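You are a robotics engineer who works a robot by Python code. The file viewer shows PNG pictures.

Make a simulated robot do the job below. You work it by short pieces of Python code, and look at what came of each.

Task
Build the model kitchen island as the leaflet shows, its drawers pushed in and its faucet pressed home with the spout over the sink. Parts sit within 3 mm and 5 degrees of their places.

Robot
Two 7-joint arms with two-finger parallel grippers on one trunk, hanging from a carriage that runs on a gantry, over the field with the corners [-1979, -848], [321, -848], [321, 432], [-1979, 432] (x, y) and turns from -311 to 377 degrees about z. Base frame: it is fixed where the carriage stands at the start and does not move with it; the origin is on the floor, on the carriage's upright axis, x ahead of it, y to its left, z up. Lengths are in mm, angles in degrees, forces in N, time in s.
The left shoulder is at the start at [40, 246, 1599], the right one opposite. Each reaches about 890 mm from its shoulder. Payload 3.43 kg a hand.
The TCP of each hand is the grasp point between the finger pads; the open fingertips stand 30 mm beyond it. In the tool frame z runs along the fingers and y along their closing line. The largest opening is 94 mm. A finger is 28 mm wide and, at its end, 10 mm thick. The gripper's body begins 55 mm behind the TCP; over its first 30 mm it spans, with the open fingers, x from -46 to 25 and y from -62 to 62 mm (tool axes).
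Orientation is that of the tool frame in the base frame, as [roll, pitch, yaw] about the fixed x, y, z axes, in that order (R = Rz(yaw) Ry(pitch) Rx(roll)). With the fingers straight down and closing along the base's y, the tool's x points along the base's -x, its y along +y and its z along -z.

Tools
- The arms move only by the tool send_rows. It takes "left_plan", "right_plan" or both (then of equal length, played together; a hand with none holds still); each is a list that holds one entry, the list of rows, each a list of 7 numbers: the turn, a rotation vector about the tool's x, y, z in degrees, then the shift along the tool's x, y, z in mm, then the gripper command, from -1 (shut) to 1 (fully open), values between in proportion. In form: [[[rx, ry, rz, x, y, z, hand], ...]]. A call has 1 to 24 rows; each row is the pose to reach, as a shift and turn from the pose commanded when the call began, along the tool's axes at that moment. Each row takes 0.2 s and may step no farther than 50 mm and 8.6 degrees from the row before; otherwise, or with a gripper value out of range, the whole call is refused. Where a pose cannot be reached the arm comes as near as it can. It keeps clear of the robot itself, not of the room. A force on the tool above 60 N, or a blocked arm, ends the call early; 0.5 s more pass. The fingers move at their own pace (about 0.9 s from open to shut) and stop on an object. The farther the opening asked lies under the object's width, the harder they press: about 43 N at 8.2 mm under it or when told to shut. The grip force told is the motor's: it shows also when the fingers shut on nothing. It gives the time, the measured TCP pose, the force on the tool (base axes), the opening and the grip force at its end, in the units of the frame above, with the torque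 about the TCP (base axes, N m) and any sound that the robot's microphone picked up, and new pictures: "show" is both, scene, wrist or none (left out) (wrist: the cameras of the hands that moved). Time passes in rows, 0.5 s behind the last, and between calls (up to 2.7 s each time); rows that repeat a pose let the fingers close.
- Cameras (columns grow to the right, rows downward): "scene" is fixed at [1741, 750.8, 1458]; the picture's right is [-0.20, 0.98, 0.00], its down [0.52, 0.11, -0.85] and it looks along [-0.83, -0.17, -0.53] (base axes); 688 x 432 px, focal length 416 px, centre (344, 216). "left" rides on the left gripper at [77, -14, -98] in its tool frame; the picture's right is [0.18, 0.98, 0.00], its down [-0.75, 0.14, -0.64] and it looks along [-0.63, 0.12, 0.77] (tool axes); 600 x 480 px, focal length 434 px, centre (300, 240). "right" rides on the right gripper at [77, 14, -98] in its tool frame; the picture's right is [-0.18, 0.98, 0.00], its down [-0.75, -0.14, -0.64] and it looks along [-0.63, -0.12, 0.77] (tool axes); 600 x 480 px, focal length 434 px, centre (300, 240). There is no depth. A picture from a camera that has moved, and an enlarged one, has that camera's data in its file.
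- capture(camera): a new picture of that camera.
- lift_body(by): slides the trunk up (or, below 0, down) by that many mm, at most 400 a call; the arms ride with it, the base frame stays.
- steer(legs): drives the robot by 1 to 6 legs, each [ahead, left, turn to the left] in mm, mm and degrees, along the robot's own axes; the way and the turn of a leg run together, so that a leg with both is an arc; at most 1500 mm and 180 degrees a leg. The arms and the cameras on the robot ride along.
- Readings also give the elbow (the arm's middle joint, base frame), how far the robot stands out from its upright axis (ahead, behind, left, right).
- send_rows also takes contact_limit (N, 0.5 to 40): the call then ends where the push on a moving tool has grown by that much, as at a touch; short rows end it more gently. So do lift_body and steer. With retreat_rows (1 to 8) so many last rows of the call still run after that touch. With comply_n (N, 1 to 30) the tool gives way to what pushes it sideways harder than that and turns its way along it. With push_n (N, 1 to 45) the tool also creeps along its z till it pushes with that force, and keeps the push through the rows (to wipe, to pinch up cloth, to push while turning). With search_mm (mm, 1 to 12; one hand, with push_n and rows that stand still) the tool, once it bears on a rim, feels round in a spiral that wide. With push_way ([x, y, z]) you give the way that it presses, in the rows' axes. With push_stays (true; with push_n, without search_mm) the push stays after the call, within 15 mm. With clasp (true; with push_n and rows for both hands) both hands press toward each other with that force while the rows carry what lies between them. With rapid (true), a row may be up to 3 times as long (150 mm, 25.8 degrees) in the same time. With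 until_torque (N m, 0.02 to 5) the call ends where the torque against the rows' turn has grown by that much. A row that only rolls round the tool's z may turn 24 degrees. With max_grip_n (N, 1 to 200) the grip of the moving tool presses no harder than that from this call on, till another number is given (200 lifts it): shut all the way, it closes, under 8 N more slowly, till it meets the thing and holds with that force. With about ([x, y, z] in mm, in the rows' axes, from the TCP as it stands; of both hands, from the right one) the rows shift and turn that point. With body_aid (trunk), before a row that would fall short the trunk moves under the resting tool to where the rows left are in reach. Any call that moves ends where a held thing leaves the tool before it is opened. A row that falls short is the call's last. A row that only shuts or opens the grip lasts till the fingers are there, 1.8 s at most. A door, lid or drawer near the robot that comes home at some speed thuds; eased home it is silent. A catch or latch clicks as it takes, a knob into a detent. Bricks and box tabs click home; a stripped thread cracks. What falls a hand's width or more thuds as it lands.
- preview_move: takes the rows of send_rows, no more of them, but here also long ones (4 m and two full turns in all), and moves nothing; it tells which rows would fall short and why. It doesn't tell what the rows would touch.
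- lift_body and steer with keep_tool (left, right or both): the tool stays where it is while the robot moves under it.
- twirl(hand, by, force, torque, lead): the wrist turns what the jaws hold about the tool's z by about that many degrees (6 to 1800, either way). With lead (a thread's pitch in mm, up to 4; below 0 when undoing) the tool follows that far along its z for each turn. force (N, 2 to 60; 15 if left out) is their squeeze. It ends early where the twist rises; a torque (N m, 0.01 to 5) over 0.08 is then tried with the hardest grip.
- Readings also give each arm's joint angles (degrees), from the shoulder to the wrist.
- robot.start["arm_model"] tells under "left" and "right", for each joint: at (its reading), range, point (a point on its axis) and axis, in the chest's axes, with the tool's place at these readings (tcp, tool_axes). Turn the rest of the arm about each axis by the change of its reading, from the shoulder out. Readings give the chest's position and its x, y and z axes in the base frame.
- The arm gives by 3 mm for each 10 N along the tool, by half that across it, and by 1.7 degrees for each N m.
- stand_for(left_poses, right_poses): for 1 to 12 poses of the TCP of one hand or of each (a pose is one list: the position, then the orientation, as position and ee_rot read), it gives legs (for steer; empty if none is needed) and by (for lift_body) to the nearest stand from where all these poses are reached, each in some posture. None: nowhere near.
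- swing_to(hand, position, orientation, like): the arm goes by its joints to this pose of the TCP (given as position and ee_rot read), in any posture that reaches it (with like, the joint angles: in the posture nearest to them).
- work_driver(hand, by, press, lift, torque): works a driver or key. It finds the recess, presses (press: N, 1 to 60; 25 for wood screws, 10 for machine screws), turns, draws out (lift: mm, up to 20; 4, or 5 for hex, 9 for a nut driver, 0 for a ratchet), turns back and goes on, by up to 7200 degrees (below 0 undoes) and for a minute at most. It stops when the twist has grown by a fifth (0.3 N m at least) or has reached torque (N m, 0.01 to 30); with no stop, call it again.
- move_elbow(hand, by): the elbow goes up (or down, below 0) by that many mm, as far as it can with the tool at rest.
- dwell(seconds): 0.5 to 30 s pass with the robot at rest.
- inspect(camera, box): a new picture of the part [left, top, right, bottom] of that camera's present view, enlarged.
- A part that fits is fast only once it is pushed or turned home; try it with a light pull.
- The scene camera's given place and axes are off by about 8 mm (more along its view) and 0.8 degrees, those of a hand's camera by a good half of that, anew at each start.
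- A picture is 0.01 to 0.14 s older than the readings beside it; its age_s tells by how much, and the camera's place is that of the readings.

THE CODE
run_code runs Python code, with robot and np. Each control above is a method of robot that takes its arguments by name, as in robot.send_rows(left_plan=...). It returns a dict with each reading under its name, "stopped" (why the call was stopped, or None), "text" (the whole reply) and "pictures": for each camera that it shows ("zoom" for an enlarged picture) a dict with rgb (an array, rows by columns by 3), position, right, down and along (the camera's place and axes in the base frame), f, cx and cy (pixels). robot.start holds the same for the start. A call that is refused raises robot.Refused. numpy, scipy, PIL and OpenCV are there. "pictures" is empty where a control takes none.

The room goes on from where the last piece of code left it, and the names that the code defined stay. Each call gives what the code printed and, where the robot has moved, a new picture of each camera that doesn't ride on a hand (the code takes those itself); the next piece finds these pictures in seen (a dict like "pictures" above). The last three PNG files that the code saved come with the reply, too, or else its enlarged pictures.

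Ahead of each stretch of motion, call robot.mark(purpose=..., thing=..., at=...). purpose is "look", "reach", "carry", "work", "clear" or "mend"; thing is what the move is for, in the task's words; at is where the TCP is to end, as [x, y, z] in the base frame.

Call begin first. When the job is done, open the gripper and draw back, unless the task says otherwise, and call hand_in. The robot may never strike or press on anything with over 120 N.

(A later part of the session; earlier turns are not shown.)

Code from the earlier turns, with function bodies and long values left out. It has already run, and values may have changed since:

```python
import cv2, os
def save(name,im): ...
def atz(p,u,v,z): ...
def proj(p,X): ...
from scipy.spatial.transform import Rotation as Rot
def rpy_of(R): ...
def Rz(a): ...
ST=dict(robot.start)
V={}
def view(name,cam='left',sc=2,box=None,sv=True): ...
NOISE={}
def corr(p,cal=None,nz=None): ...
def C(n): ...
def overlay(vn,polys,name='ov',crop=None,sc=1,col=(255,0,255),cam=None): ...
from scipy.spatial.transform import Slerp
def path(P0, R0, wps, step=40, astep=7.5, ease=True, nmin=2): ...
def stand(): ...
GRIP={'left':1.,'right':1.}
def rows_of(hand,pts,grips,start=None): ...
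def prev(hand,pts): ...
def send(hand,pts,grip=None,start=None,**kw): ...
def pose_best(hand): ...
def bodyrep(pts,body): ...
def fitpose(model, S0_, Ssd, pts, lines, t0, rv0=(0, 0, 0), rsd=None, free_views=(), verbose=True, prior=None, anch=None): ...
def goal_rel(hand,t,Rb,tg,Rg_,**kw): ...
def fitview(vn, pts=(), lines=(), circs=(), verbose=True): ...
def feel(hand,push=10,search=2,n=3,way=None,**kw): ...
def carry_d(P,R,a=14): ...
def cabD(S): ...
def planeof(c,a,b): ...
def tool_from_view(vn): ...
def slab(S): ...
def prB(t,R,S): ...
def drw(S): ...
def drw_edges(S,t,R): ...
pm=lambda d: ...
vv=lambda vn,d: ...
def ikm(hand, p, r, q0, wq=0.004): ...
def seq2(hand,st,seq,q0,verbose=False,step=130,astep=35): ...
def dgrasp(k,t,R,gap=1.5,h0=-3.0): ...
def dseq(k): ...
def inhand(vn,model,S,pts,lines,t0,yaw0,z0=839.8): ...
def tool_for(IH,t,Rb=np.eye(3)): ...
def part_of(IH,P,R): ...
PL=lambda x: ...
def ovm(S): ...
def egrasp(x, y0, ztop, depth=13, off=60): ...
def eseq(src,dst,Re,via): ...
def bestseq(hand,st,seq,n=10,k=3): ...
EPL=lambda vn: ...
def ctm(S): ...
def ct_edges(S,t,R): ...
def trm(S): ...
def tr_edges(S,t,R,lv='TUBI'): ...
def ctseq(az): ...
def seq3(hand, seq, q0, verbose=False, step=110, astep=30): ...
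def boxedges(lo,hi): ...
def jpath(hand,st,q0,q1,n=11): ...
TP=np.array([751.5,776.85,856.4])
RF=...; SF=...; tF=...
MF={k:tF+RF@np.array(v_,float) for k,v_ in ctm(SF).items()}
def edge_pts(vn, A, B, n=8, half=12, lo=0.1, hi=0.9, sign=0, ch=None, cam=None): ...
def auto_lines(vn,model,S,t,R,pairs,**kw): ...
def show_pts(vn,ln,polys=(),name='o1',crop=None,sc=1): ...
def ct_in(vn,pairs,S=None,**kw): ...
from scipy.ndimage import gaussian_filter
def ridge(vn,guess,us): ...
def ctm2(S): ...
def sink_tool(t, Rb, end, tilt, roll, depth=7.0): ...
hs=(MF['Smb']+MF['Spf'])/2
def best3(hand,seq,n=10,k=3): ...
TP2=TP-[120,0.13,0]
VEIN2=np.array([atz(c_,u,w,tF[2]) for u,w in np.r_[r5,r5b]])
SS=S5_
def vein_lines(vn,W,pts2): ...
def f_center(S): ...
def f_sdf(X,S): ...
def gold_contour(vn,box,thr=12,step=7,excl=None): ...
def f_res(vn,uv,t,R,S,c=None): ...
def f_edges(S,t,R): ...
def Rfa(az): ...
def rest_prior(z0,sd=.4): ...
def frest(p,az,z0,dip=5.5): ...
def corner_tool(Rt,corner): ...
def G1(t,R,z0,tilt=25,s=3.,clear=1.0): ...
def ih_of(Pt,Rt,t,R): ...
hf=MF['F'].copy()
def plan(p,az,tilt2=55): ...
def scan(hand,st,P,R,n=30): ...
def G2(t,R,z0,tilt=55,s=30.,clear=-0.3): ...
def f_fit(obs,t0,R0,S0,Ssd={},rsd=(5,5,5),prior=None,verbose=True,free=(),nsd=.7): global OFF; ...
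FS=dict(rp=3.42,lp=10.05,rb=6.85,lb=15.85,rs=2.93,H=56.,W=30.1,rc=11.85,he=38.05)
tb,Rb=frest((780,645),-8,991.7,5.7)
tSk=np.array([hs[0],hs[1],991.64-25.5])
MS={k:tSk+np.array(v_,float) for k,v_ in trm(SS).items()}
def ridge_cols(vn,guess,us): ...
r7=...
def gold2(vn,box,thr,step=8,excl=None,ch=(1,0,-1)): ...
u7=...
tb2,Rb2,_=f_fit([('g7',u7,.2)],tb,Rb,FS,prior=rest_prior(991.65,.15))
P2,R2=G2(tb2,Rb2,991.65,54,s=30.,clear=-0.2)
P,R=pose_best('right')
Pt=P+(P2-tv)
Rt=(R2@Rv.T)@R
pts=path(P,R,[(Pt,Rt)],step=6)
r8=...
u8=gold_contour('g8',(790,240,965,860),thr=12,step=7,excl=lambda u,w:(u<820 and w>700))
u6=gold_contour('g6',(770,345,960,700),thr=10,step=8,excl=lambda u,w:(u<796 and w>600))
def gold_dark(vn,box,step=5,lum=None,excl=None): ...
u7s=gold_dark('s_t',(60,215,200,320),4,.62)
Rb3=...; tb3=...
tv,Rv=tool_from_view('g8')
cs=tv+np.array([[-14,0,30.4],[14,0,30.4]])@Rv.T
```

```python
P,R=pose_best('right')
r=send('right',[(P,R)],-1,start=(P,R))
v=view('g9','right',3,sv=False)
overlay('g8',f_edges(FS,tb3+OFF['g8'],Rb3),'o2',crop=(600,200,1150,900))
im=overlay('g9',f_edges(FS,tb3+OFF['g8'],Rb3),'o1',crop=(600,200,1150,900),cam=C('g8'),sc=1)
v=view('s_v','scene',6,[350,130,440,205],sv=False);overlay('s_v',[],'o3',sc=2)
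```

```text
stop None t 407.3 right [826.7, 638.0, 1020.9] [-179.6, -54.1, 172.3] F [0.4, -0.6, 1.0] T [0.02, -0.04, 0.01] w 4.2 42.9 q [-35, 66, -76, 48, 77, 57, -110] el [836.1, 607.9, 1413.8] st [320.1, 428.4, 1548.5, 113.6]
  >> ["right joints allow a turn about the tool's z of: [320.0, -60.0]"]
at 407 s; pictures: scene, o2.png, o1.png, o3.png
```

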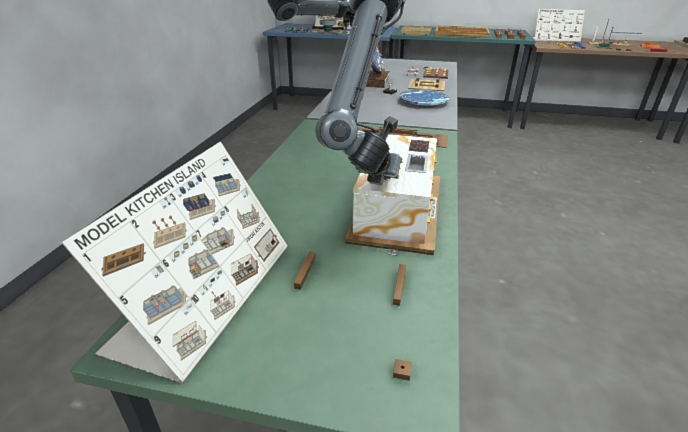

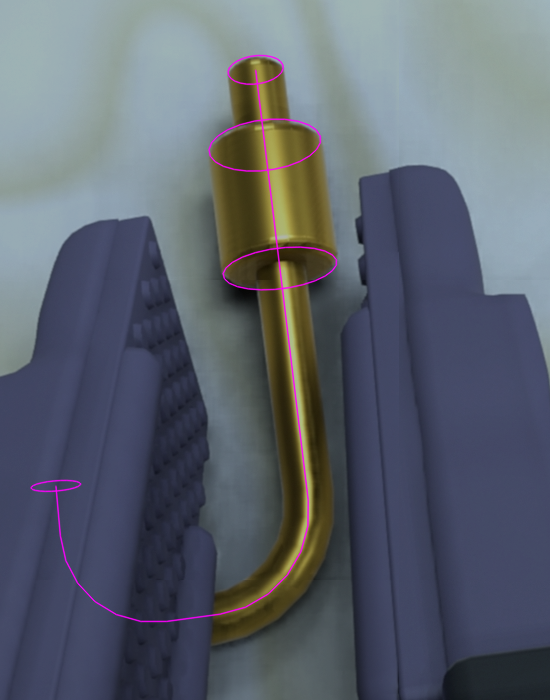

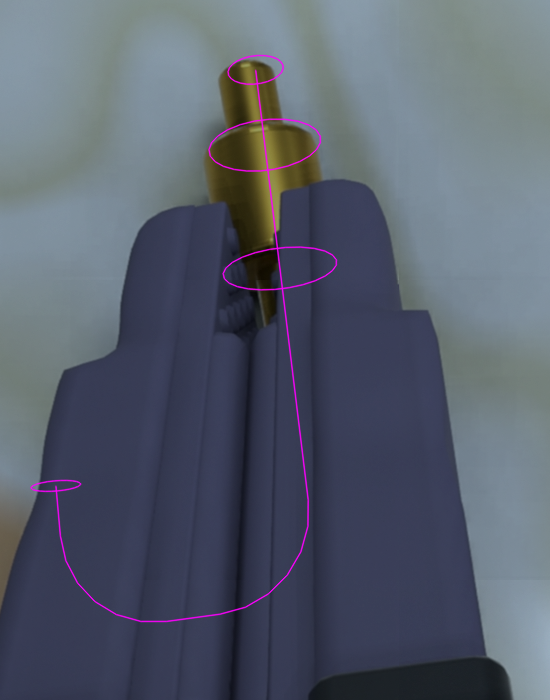

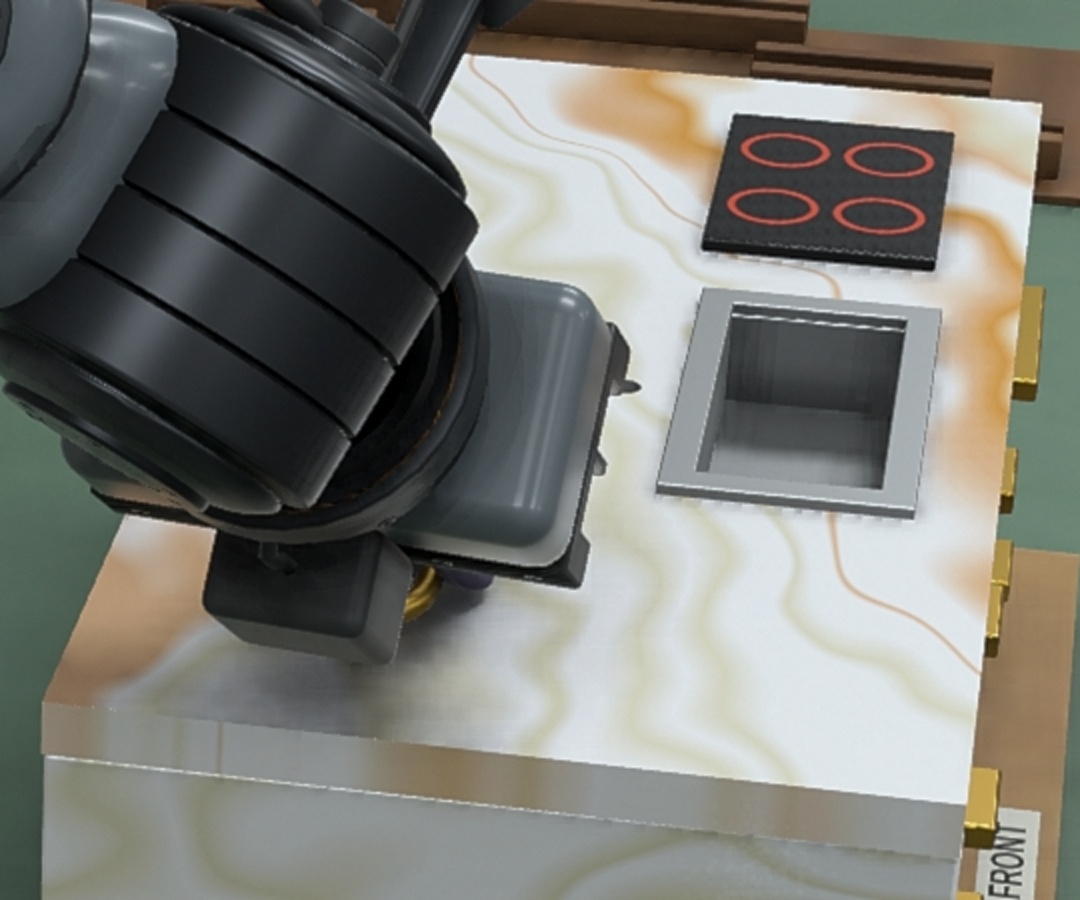

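```python
NOISE['g9']=NOISE['g8']+0
V['g9'].update({k:V['g8'][k] for k in ('position','right','down','along')})
u9=gold_contour('g9',(790,240,940,410),thr=12,step=4,excl=lambda u,w:(w>378 and u>860) or w>398)
t9,R9,_=f_fit([('g9',u9,.2)],tb3+OFF['g8'],Rb3,FS,rsd=(.5,.5,4),prior=lambda t,R,S:[(t[2]-998.6)/.15,(Rv.T@(t+R[:,2]*32-tv))[1]/.5])
show_pts('g9',[('g9',0,0,u,w) for u,w in u9],f_edges(FS,t9,R9),'o1',crop=(750,220,1000,520),sc=3)
IH=ih_of(tv,Rv,t9,R9);print(IH[0].round(2),IH[1].round(3))
Pe,Re=tool_for(IH,hf,np.eye(3));Pt=Pe+[0,0,10+16];print(Pe.round(1),rpy_of(Re).round(1))
P,R=pose_best('right');rv=Rot.from_matrix(R.T@Re).as_rotvec(degrees=True);print(rv,np.linalg.norm(rv))
sl=Slerp([0,1],Rot.from_matrix([R,Re]))
wps=[(P+[0,0,22],sl(.04).as_matrix()),(P+[-25,8,50],sl(.3).as_matrix()),(Pt+[12,-4,14],sl(.85).as_matrix()),(Pt,Re)]
pts=path(P,R,wps,step=22,astep=7.65);print(len(pts))
if len(pts)<=24: prev('right',pts)
else: prev('right',pts[:24])
body=np.array([IH[0]+IH[1]@p for p in np.r_[f_center(FS),[[0,0,-10],[0,30,38],[0,0,0]]]]);bodyrep(pts+[pts[-1]],body)
print(seq3('right',[(stand(),P,R)]+[(stand(),*w) for w in wps]+[(stand(),Pe,Re)],ST['right_joint angles'],True))
```

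```text
t [779.16 644.05 998.58] +- [0.12 0.03 0.15 0.5  0.45 0.32] axis [ 0.992 -0.085 -0.091] spout [-0.085 -0.996 -0.003] {} [0.06] {}
[10.11 -0.83 51.46] [[ 0.753 -0.03  -0.658]
 [-0.002 -0.999  0.043]
 [-0.658 -0.031 -0.752]]
[ 727.3  671.7 1037. ] [176.7  41.1  -2.3]
[-20.08070249 -10.65165064 175.28833344] 176.7560242676359
25
  preview: every row is in reach
    [ 826.  639. 1031.] [ 769.  610. 1004.] [ 833.  646. 1010.]
    [ 824.  640. 1053.] [ 769.  608. 1027.] [ 828.  653. 1035.]
    [ 815.  643. 1064.] [ 762.  609. 1039.] [ 816.  661. 1051.]
    [ 804.  646. 1069.] [ 755.  613. 1041.] [ 802.  668. 1063.]
    [ 795.  649. 1072.] [ 749.  618. 1039.] [ 789.  673. 1071.]
    [ 785.  652. 1073.] [ 744.  625. 1036.] [ 775.  678. 1078.]
    [ 775.  656. 1075.] [ 737.  632. 1033.] [ 761.  680. 1084.]
    [ 765.  659. 1076.] [ 725.  639. 1030.] [ 747.  682. 1089.]
    [ 755.  663. 1076.] [ 716.  646. 1027.] [ 734.  681. 1091.]
    [ 746.  666. 1077.] [ 709.  653. 1024.] [ 722.  681. 1092.]
    [ 738.  668. 1077.] [ 704.  660. 1022.] [ 713.  690. 1091.]
    [ 731.  671. 1069.] [ 702.  667. 1013.] [ 705.  698. 1081.]
    [ 727.  672. 1063.] [ 701.  671. 1008.] [ 701.  701. 1074.]
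    [320, 428, 1548, 114] [ 826.  639. 1042.] [ -47   73  -62   61   67   57 -114] 17 0.0 [ 852.  615. 1453.]
    [320, 428, 1548, 114] [ 801.  647. 1070.] [-34  86 -85  80  67  40 -76] 17 0.0 [ 849.  671. 1501.]
    [320, 428, 1548, 114] [ 739.  668. 1077.] [-22  99 -84 103  35  32   4] 41 0.0 [ 836.  710. 1569.]
    [320, 428, 1548, 114] [ 727.  672. 1063.] [-19  97 -82 102  28  33  29] 42 0.0 [ 838.  708. 1560.]
    [320, 428, 1548, 114] [ 727.  672. 1037.] [-19  93 -81  98  26  33  29] 46 0.0 [ 841.  700. 1535.]
(0.0, 14, 1453, [-19, 93, -81, 98, 26, 33, 29])
at 407 s; pictures: scene, o1.png
```

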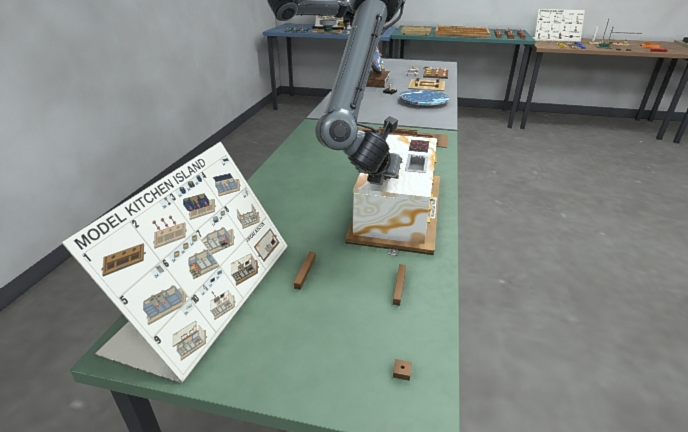

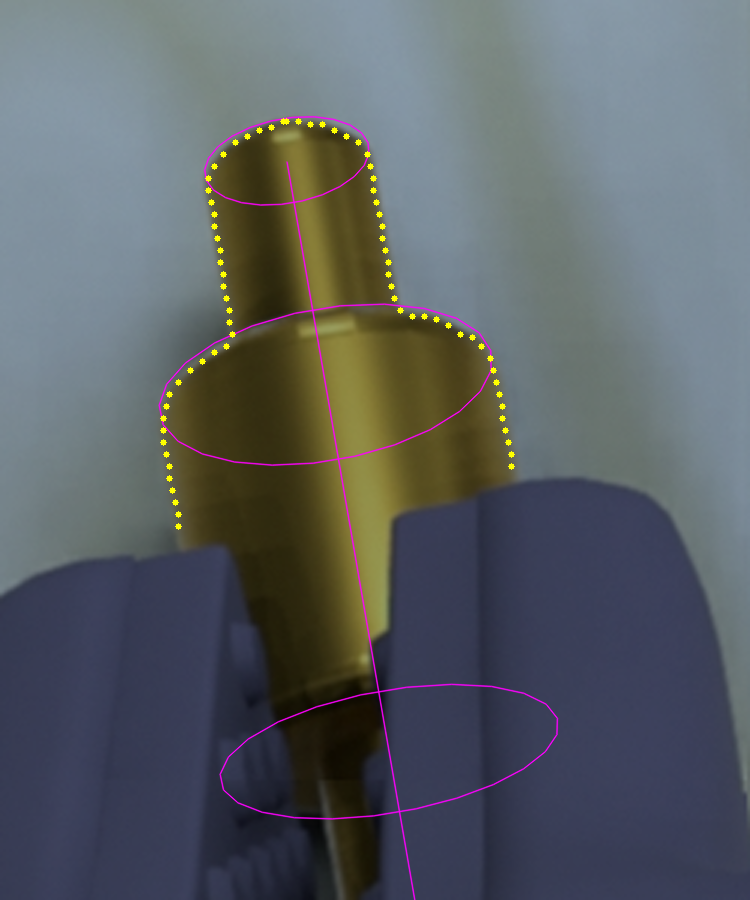

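```python
wps=[(P+[0,0,20],sl(.045).as_matrix()),(P+[-25,8,48],sl(.3).as_matrix()),(Pt+[12,-4,12],sl(.85).as_matrix()),(Pt,Re)]
for a_ in (7.65,7.8,7.95):
    pts=path(P,R,wps,step=22,astep=a_);mx=max(np.degrees(Rot.from_matrix(a[1].T@b[1]).magnitude()) for a,b in zip(pts,pts[1:]));print(a_,len(pts),mx)
    if len(pts)<=24: break
assert mx<8.58 and len(pts)<=24
t=robot.preview_move(right_plan=[rows_of('right',pts,-1,(P,R))])['text'];print(t);assert 'every row' in t
robot.mark(purpose='carry',thing='faucet',at=[float(x) for x in Pe])
r=send('right',pts,-1,start=(P,R))
v=view('h1','right',3)
v=view('s_w','scene',6,[370,115,450,190],sv=False);overlay('s_w',[],'o2',sc=2)
```

```text
7.65 25 7.508976740630579
7.8 24 7.844878413490514
every row is in reach
stop None t 412.5 right [726.2, 670.2, 1064.7] [176.7, 41.2, -2.1] F [-0.3, -0.3, -0.9] T [-0.03, -0.02, -0.03] w 4.2 43.3 q [-31, 98, -72, 102, 31, 33, 30] el [837.2, 716.5, 1557.9] st [320.1, 428.3, 1548.5, 113.6]
  >> ["right joints allow a turn about the tool's z of: [140.0, -200.0]"]
at 413 s; pictures: scene, h1.png, o2.png
```

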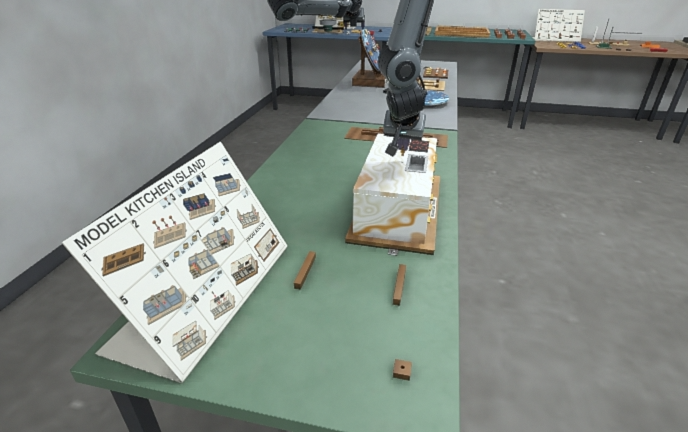

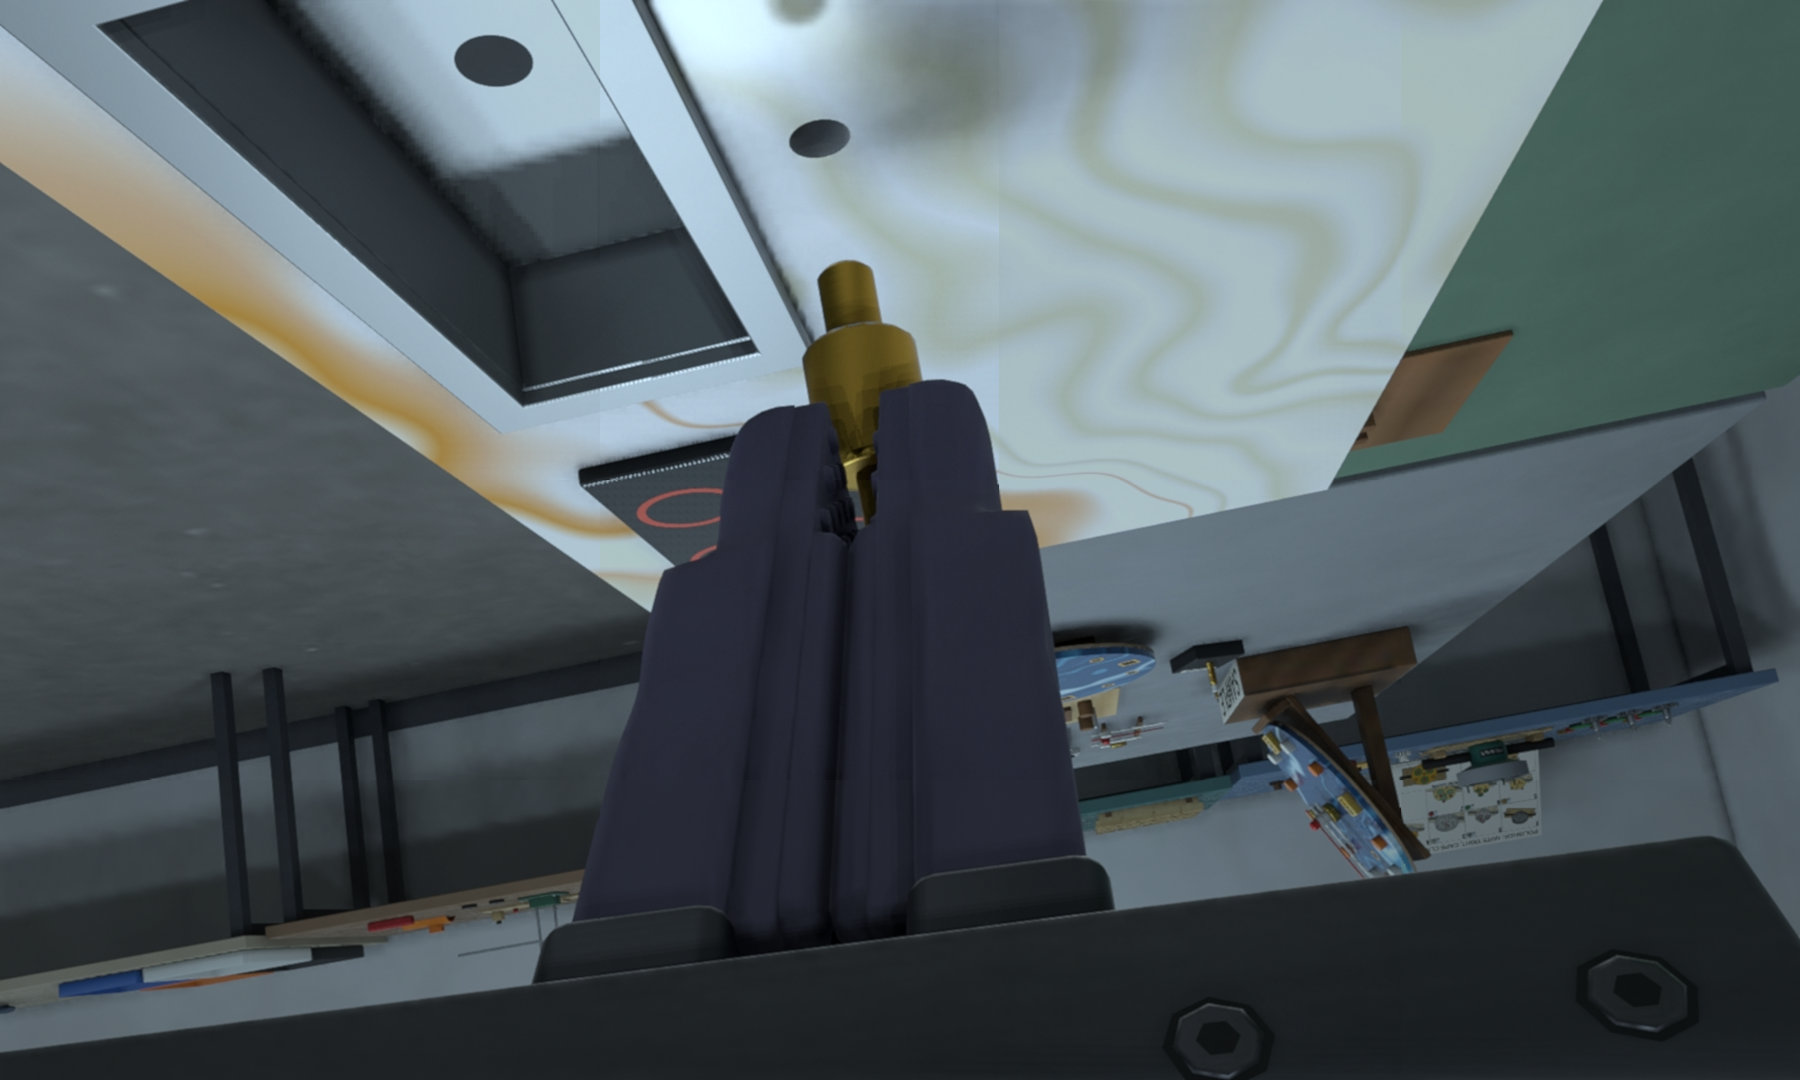

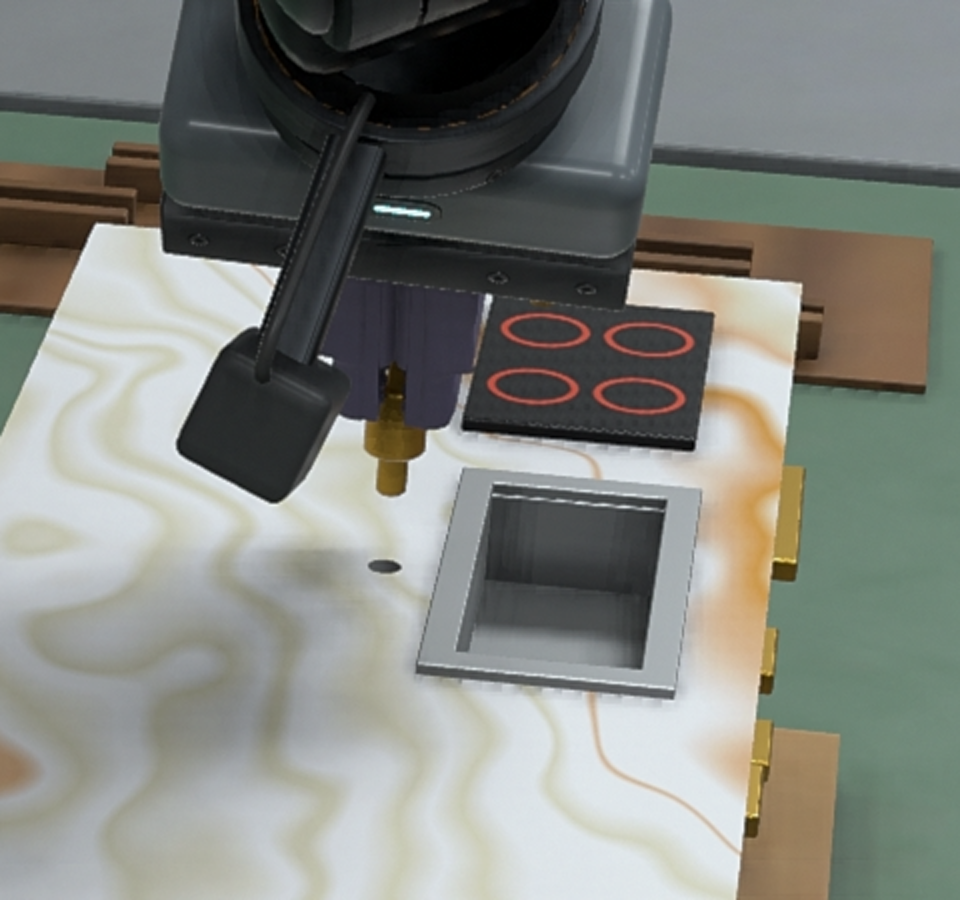

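```python
def hole_c(vn,u,w,hw=48,hh=34):
    im=V[vn]['rgb'][w-hh:w+hh,u-hw:u+hw].astype(float).mean(2);g=gaussian_filter(im,1.)
    gy,gx=np.gradient(g);G=np.hypot(gx,gy);from scipy.ndimage import map_coordinates
    out=[]
    for a in np.radians(np.arange(0,360,12)):
        s=np.arange(8,44,.25);d=np.array([np.cos(a),.7*np.sin(a)]);pr=map_coordinates(g,[hh+s*d[1]-.5,hw+s*d[0]-.5],order=1);i=np.argmax(np.gradient(pr));out.append(np.array([u,w])+s[i]*d)
    return np.array(out)
hp=hole_c('h1',820,138);el=cv2.fitEllipse(hp.astype(np.float32));print(el)
fitview('h1',pts=[(hf,*el[0])]*4+[(MS['Ipf'],97,26),(MS['Imf'],524,405),(MS['Imb'],760,354),(MF['Tmb'],1329,489)],lines=[(MF['Tmb'],MF['Tpb'],1602,0),(MF['Tmf'],MF['Tpf'],0,161),(MF['Tmf'],MF['Tpf'],650,613),(MF['Tmb'],MF['Tmf'],1040,547)])
c_=C('h1');W=np.array([atz(c_,u,w,hf[2]) for u,w in hp]);print('hole centre',W.mean(0).round(2),'r',np.linalg.norm(W[:,:2]-W[:,:2].mean(0),axis=1).mean().round(2))
tv,Rv=tool_from_view('h1');th,Rh_=part_of(IH,tv,Rv);print(th.round(2),rpy_of(Rh_).round(2),'tip',(th-10*Rh_[:,2]).round(2),'hole',hf.round(2),tv.round(1))
overlay('h1',f_edges(FS,th,Rh_),'o1',crop=(700,80,1020,500),sc=2);overlay('s_w',f_edges(FS,th,Rh_)+ct_edges(SF,tF,RF),'o2',crop=(150,170,260,310),sc=6)
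```

```text
((819.5908813476562, 138.77989196777344), (37.20189666748047, 61.36735153198242), 79.04168701171875)
h1 noise [-1.33 -0.36  0.65  0.04 -0.01  0.04] res [-1.2  1.2 -1.2  1.2 -1.2  1.2 -1.2  1.2  1.3 -6.9  1.6 -0.6  2.3 -3.6
 -0.5 -0.7 -1.3  2.6 -1.6  0.5]
hole centre [701.25 670.46 991.63] r 3.79
[ 699.61  670.38 1019.23] [-0.1   0.03  0.21] tip [ 699.61  670.37 1009.23] hole [701.06 670.7  991.63] [ 725.9  671.6 1064.6]
at 413 s; pictures: o1.png, o2.png
```

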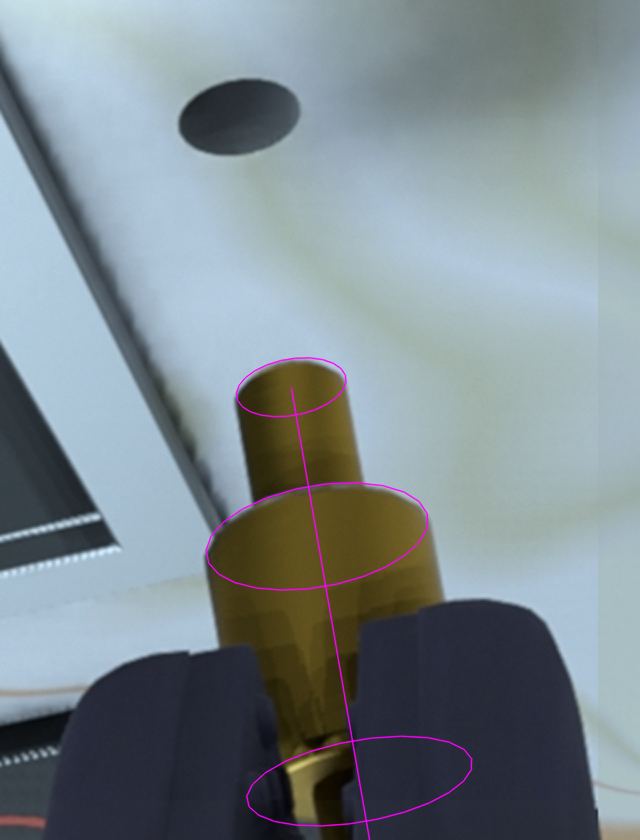

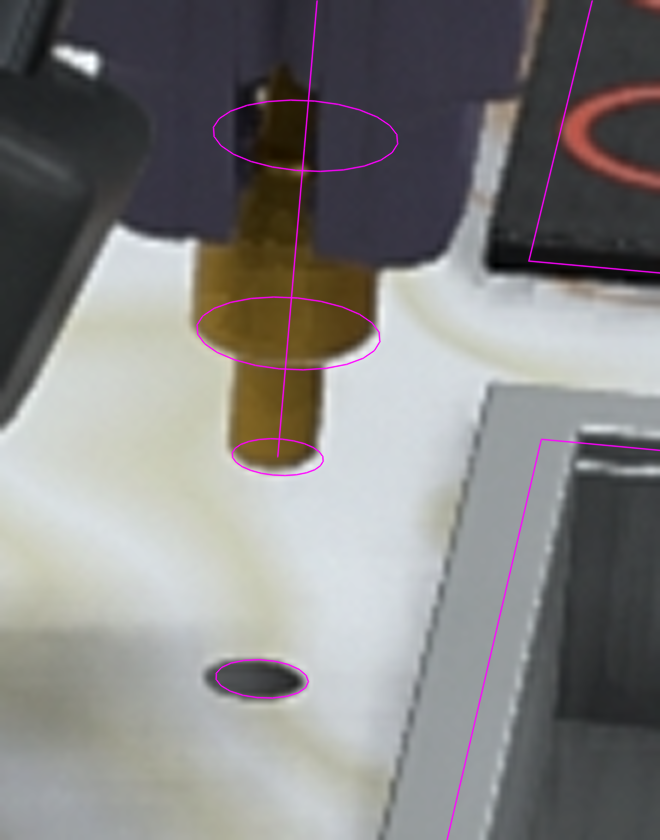

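```python
hcen=W.mean(0)
r=goal_rel('right',th,Rh_,np.array([hcen[0]-0.3,hcen[1],991.63+10+2.8]),np.eye(3),step=7,check=False)
v=view('h2','right',3)
v=view('h2z','right',6,[235,40,335,140])
v=view('s_x','scene',6,[370,115,450,190],sv=False);overlay('s_x',[],'o2',crop=(150,200,260,310),sc=6)
```

```text
rot [ 0.1  -0.03 -0.21] shift [  1.34   0.07 -14.8 ]
stop None t 413.6 right [728.9, 673.2, 1049.4] [176.9, 41.3, -2.5] F [0.8, -0.7, -1.1] T [-0.01, -0.05, 0.0] w 4.2 42.9 q [-31, 95, -71, 99, 30, 33, 30] el [840.7, 708.4, 1544.0] st [320.1, 428.4, 1548.5, 113.6]
  >> ["right joints allow a turn about the tool's z of: [140.0, -200.0]"]
at 414 s; pictures: scene, h2.png, h2z.png, o2.png
```

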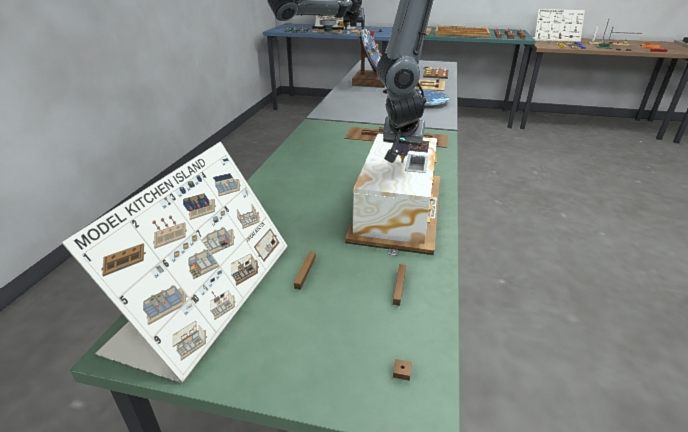

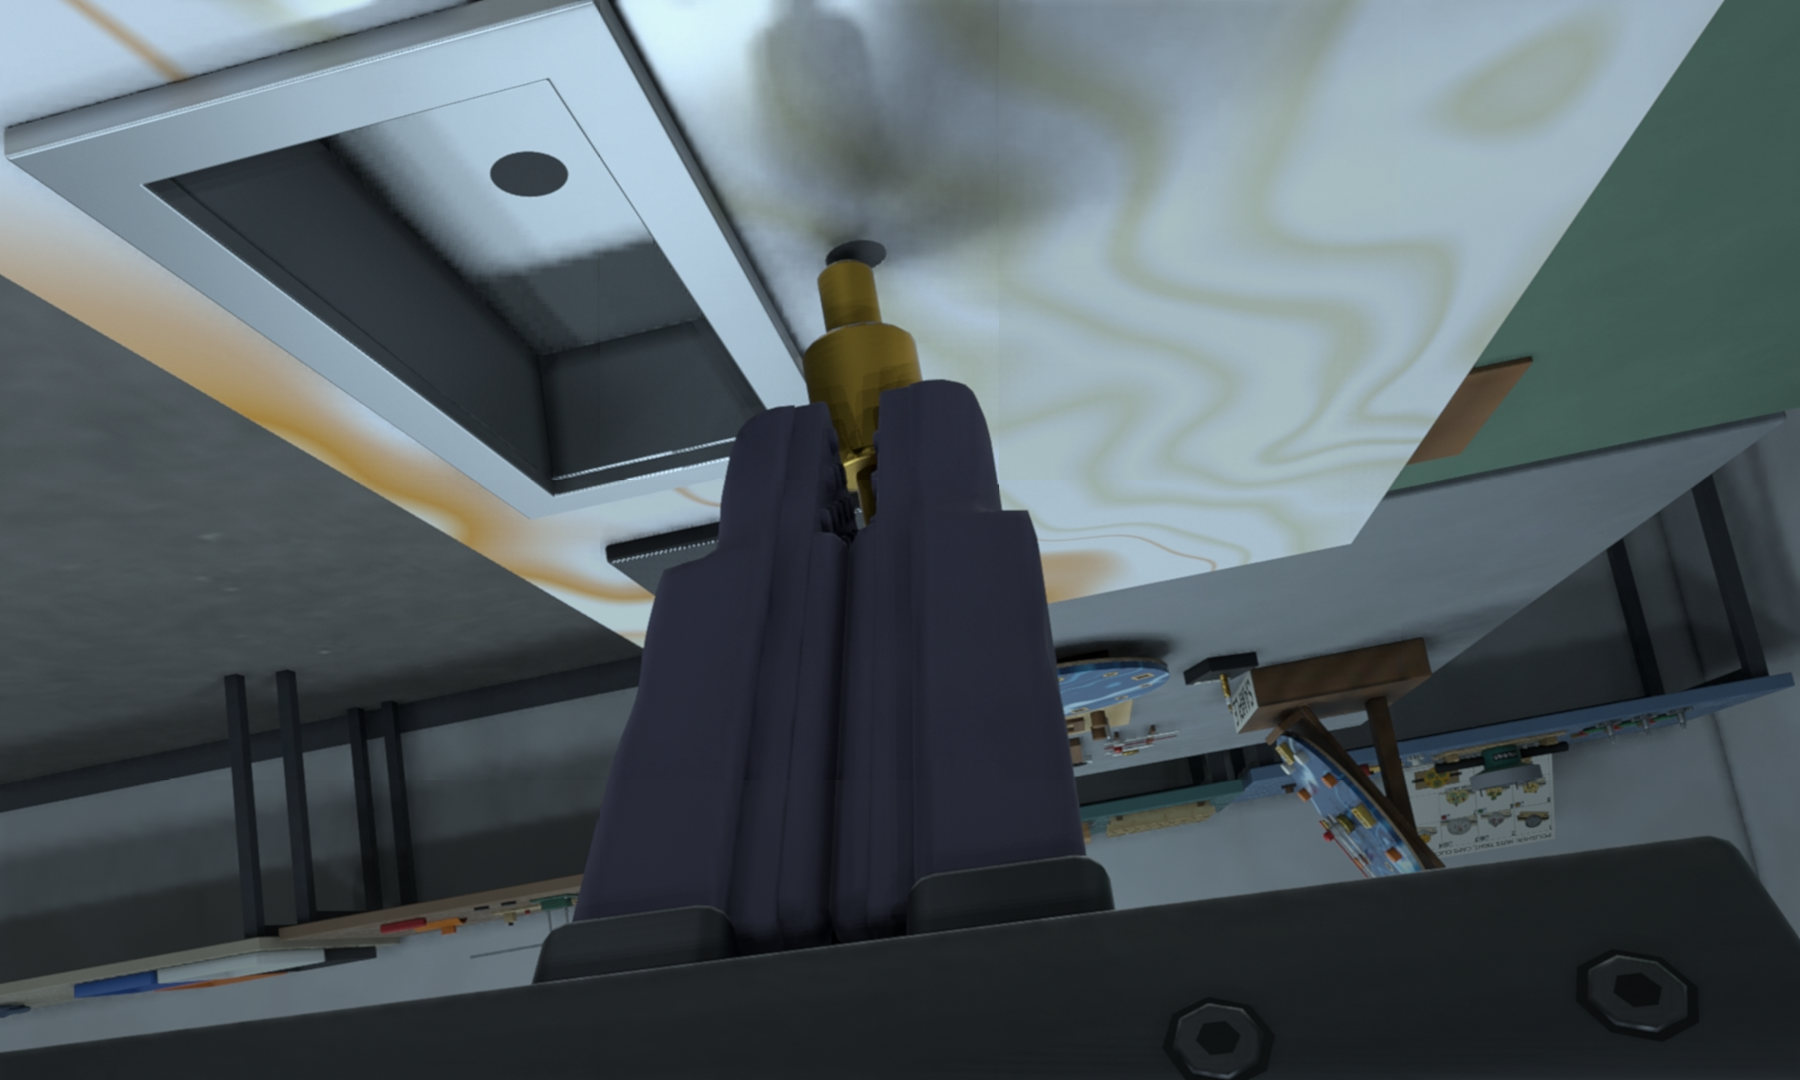

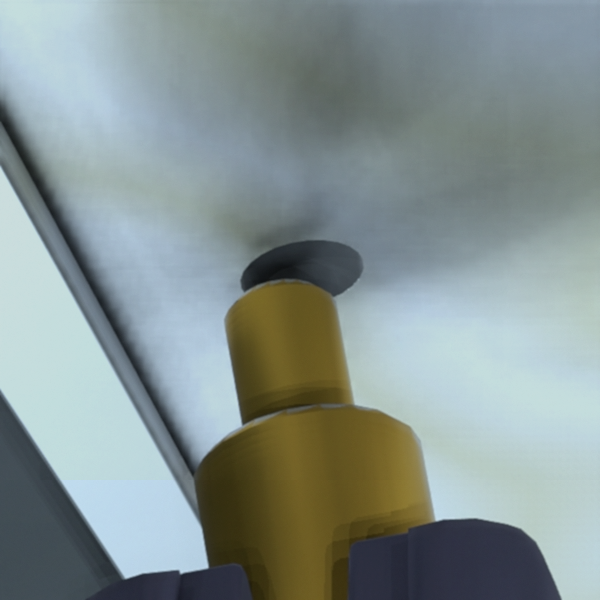

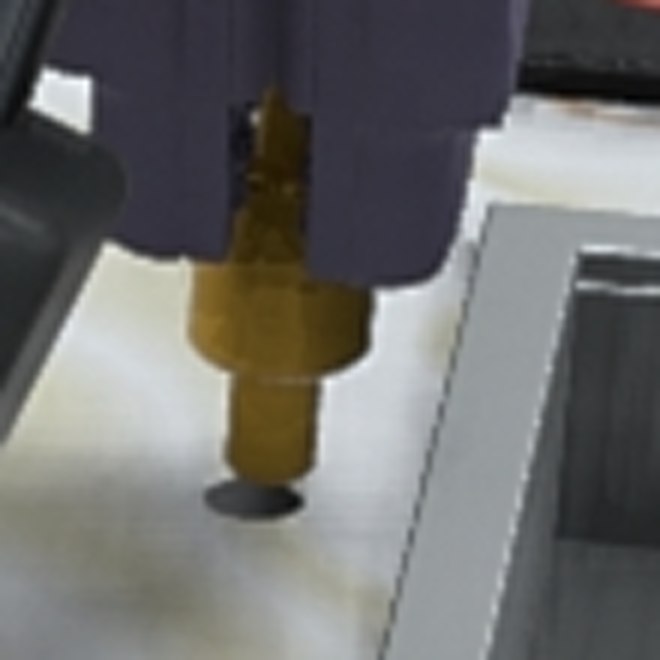

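```python
def top_model(S):
    M={k:np.array(v_,float) for k,v_ in ctm(SF).items()};M['F']=np.array([S['fx'],S['fy'],0])
    for k,v_ in trm(SS).items(): M['k'+k]=Rz(S['kr'])@np.array(v_,float)+[SF['sx']+S['kx'],SF['sy']+S['ky'],-25.5+S['kz']]
    return M
pts_=vv('h2',dict(F=(856,255),kTpf=(5,159),kIpf=(142,185),kIpb=(549,78),kImf=(554,496),kTmf=(529,519),Tmb=(1352,543)))+vv('h1',dict(F=el[0],kIpf=(97,26),kImf=(524,405),kImb=(760,354),kTmf=(499,433),Tmb=(1329,489)))+vv('g7',dict(kTpb=(1114,202),kTpf=(1506,72),kIpb=(1149,141),kIpf=(1433,47)))+vv('g8',dict(kTpb=(1119,121),kIpb=(1160,52)))+vv('n8',dict(kTmf=(155,406),kTpf=(893,265),kTpb=(959,648),kTmb=(290,749),kImf=(221,448),kIpf=(849,332),kIpb=(901,609),kImb=(317,700)))+vv('s_x',dict(F=(150+254/6,200+499/6)))
ln=[('h2','Tmb','Tpb',1724,0),('h2','Tmf','Tpf',0,274),('h2','Tmf','Tpf',643,648),('h2','Tmb','Tmf',1049,602),('h1','Tmb','Tpb',1602,0),('h1','Tmf','Tpf',0,161),('h1','Tmf','Tpf',650,613),('h1','Tmb','Tmf',1040,547),
 ('g7','Tmb','Tpb',317,0),('g7','Tmb','Tpb',467,890),('g7','Tmf','Tpf',1606,0),('g7','Tmf','Tpf',1799,385),('g8','Tmb','Tpb',277,0),('g8','Tmb','Tpb',410,978),('g8','Tmf','Tpf',1719,0),('g8','Tmf','Tpf',1799,158),('n8','Tmf','Tpf',0,301),('n8','Tmf','Tpf',1480,0)]
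N8=NOISE['g8'].copy()
tT,RT,ST_=fitpose(top_model,dict(fx=SF['sx'],fy=SF['fy'],kx=0,ky=0,kz=0,kr=0),dict(fx=.3,fy=.3,kx=.5,ky=.5,kz=1,kr=.4),pts_,ln,tF,(0,0,0),rsd=(.05,.05,.1),free_views=('h1','h2','g7','g8','n8'),prior=lambda t,R,S:list((t-tF)/[.3,.3,.2]),anch=[('n8',TP,881,47),('n8',TP2,377,152)])
hW=atz(C('h2'),856,255,tT[2]);tv,Rv=tool_from_view('h2');th,Rh_=part_of(IH,tv,Rv);print(th.round(2),rpy_of(Rh_).round(2),'tip',(th-10*Rh_[:,2]).round(2),'hole',hW.round(2),tv.round(1))
overlay('s_x',f_edges(FS,th,Rh_)+[hW+3.8*np.c_[np.cos(np.linspace(0,6.3,20)),np.sin(np.linspace(0,6.3,20)),np.zeros(20)]],'o2',crop=(150,200,260,310),sc=6)
```

```text
rms 0.8 []
t [691.35 664.4  991.67] +- [0.25 0.17 0.16] rv [-0.02  0.01 -0.04] +- [0.04 0.04 0.05] {'fx': 10.16, 'fy': 6.0, 'kx': 0.16, 'ky': 0.4, 'kz': 0.77, 'kr': 0.05} {'h1': [-1.07, -0.15, -0.26, 0.02, -0.02, -0.03], 'h2': [-0.58, 0.04, 0.17, 0.0, 0.03, 0.0], 'g7': [-0.35, 0.43, -0.84, -0.01, -0.01, 0.03], 'g8': [0.3, 0.51, 0.3, -0.01, 0.02, -0.02], 'n8': [-1.03, 0.6, 1.1, -0.01, -0.0, 0.05]}
[ 702.77  671.91 1004.37] [ 0.05  0.08 -0.24] tip [702.76 671.92 994.37] hole [701.84 670.35 991.67] [ 729.1  672.8 1049.7]
at 414 s; pictures: o2.png
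```

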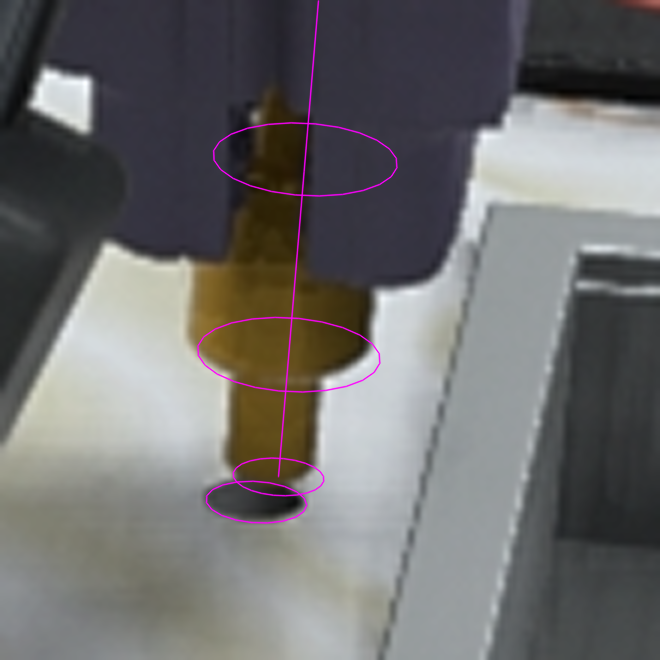

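```python
from scipy.ndimage import map_coordinates,gaussian_filter1d
def span(vn,c0,d,half,sig=1.0,ch=(0,0,1),n=5,along=None):
    # two strongest opposite edges across a dark/gold strip
    g=V[vn]['rgb'].astype(float)@np.array(ch,float);d=np.array(d,float)/np.linalg.norm(d);al=np.array([-d[1],d[0]]);s=np.arange(-half,half,.1)
    pr=np.mean([map_coordinates(g,[c0[1]+k*al[1]+s*d[1]-.5,c0[0]+k*al[0]+s*d[0]-.5],order=3) for k in np.linspace(-n,n,7)],0)
    dg=gaussian_filter1d(pr,sig*10,order=1);m=len(s)//2
    return s[np.argmin(dg[:m])],s[m+np.argmax(dg[m:])]
def rel_y(sv,hv):
    tv,Rv=tool_from_view(hv);t_,R_=part_of(IH,tv,Rv);c=C(sv);o=[]
    for z,hw,n in ((-5,12,2),(2.5,19,1.5)):
        X=t_+z*R_[:,2];p=proj(c,X)[0];d=proj(c,X+[0.077,1,0])[0]-p;k=np.linalg.norm(d)
        a,b=span(sv,p,d,hw,n=n);o.append(((a+b)/2/k,(b-a)/k))
    return np.round(o,2).tolist()
print('peg/base offset,width (scene - model)',rel_y('s_w','h1'),rel_y('s_x','h2'))
for sv,hv,uv in (('s_w','h1',el[0]),('s_x','h2',(856,255))):
    X=atz(C(hv),*uv,tT[2]);c=C(sv);p=proj(c,X)[0];d=proj(c,X+[0.077,1,0])[0]-p;k=np.linalg.norm(d);a,b=span(sv,p,d,14,n=.7,ch=(1,1,1));print('hole',X.round(2),round((a+b)/2/k,2),round((b-a)/k,2))
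# apparent size in the hand camera
for vn,(t_,R_) in (('g8',(tb3+OFF.get('g8',np.array([-.34,.68,-.5])),Rb3)),('h1',part_of(IH,*tool_from_view('h1'))),('h2',part_of(IH,*tool_from_view('h2')))):
    c=corr(V[vn],nz=N8) if vn=='g8' else C(vn);o=[]
    for z,hw in ((-6,38),(-4,38),(2.5,68),(4,68)):
        X=t_+z*R_[:,2];p=proj(c,X)[0];ax=proj(c,X+R_[:,2])[0]-p;d=np.array([ax[1],-ax[0]]);dep=(X-c['position'])@c['along']
        a,b=span(vn,p,d,hw,n=3);o.append((round((a+b)/2*dep/c['f'],2),round((b-a)*dep/c['f'],2)))
    print(vn,np.array(o).tolist(),round(dep,1))
```

```text
peg/base offset,width (scene - model) [[-0.11, 6.72], [-0.18, 13.75]] [[-0.77, 6.7], [-0.81, 13.63]]
hole [701.46 670.37 991.67] -0.23 7.38
hole [701.84 670.35 991.67] -0.25 7.33
g8 [[-0.02, 6.84], [0.03, 6.77], [0.05, 13.79], [0.05, 13.78]] 158.1
h1 [[-0.1, 6.87], [-0.09, 6.87], [-0.03, 13.92], [-0.02, 13.92]] 158.1
h2 [[-0.12, 6.88], [-0.1, 6.87], [-0.13, 14.09], [-0.02, 13.91]] 158.1
at 414 s; pictures: none, as the robot has not moved
```

```python
v=view('h3','right',3,sv=False)
v=view('s_y','scene',6,[370,115,450,190],sv=False)
def shift(a,b,box):
    x0,y0,x1,y1=box;A=V[a]['rgb'][y0:y1,x0:x1].mean(2).astype(np.float32);B=V[b]['rgb'][y0:y1,x0:x1].mean(2).astype(np.float32)
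    W_=np.eye(2,3,dtype=np.float32);cv2.findTransformECC(A,B,W_,cv2.MOTION_TRANSLATION,(3,100,1e-6),None,3);return W_[:,2].round(2)
print('hand: sink corner',shift('h2','h3',(20,100,190,230)),'drain',shift('h2','h3',(470,60,600,210)),'far corner',shift('h2','h3',(1300,490,1400,570)),'hole',shift('h2','h3',(815,225,900,258)),'peg',shift('h2','h3',(795,285,930,370)))
print('scene peg',shift('s_x','s_y',(175,245,218,275)),'sink',shift('s_x','s_y',(205,310,260,345)))
print(rel_y('s_y','h2'))
```

```text
hand: sink corner [-0.01 -0.  ] drain [0.   0.01] far corner [-0.05  0.07] hole [ 0.01 -0.02] peg [0. 0.]
scene peg [-0.   -0.01] sink [0.01 0.  ]
[[-0.77, 6.7], [-0.81, 13.63]]
at 414 s; pictures: 2705_zoom.png, 2707_zoom.png, 2708_zoom.png
```

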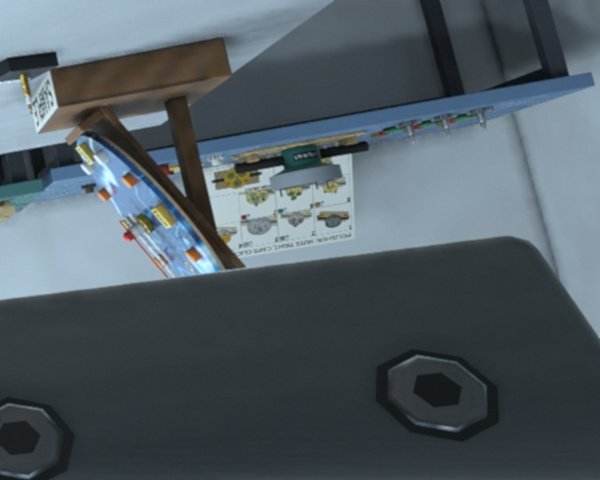

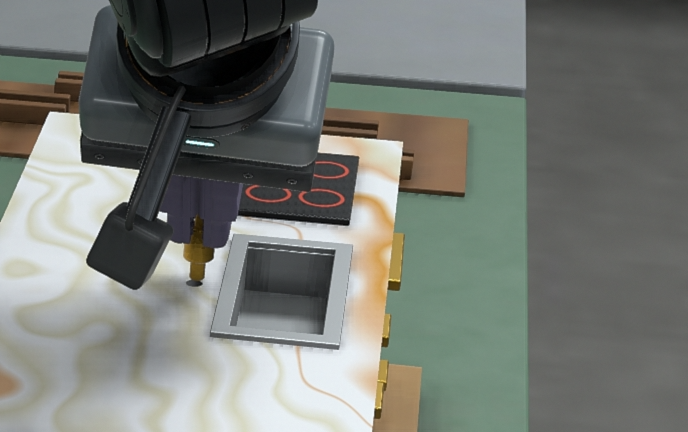

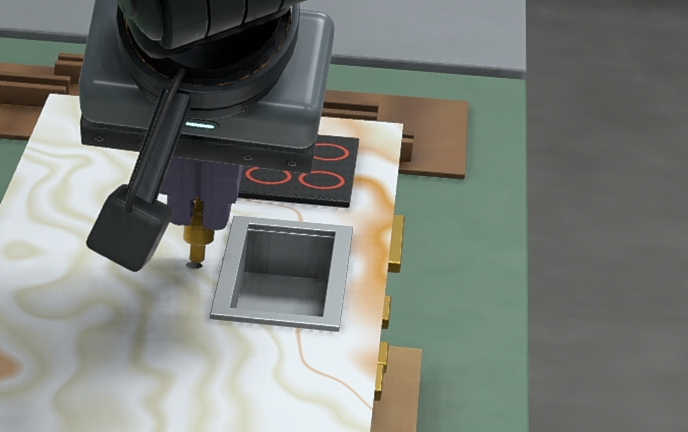

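```python
def widths(vn,c,t_,R_):
    o=[]
    for zs,hw in (((-7.5,-6.5,-5.5,-4.5,-3.5),38),((1.5,2.5,3.5,4.5),68)):
        w_=[]
        for z in zs:
            X=t_+z*R_[:,2];p=proj(c,X)[0];ax=proj(c,X+R_[:,2])[0]-p;d=np.array([ax[1],-ax[0]]);dep=(X-c['position'])@c['along']
            a,b=span(vn,p,d,hw,n=3);w_.append((b-a)*dep/c['f'])
        o.append(np.round(w_,2).tolist())
    return o
c8=corr(V['g8'],nz=N8);t8=tb3+np.array([-.34,.68,-.5])
print('g8',widths('g8',c8,t8,Rb3));print('g9',widths('g9',c8,t9,R9));print('h3',widths('h3',C('h2'),*part_of(IH,*tool_from_view('h2'))))
im=[cv2.resize(V[n_]['rgb'][235:545,770:960],None,fx=3,fy=3,interpolation=cv2.INTER_CUBIC) for n_ in('g8','g9','h3')]
im=[np.clip((i/255.)**.7*255,0,255).astype(np.uint8) for i in im];save('o1.png',np.hstack(im))
```

```text
g8 [[6.88, 6.86, 6.84, 6.82, 6.74], [13.8, 13.79, 13.8, 13.73]]
g9 [[6.88, 6.86, 6.83, 6.81, 6.72], [13.78, 13.78, 13.77, 13.71]]
h3 [[6.88, 6.89, 6.87, 6.87, 6.88], [14.53, 14.1, 13.92, 13.9]]
at 414 s; pictures: o1.png
```

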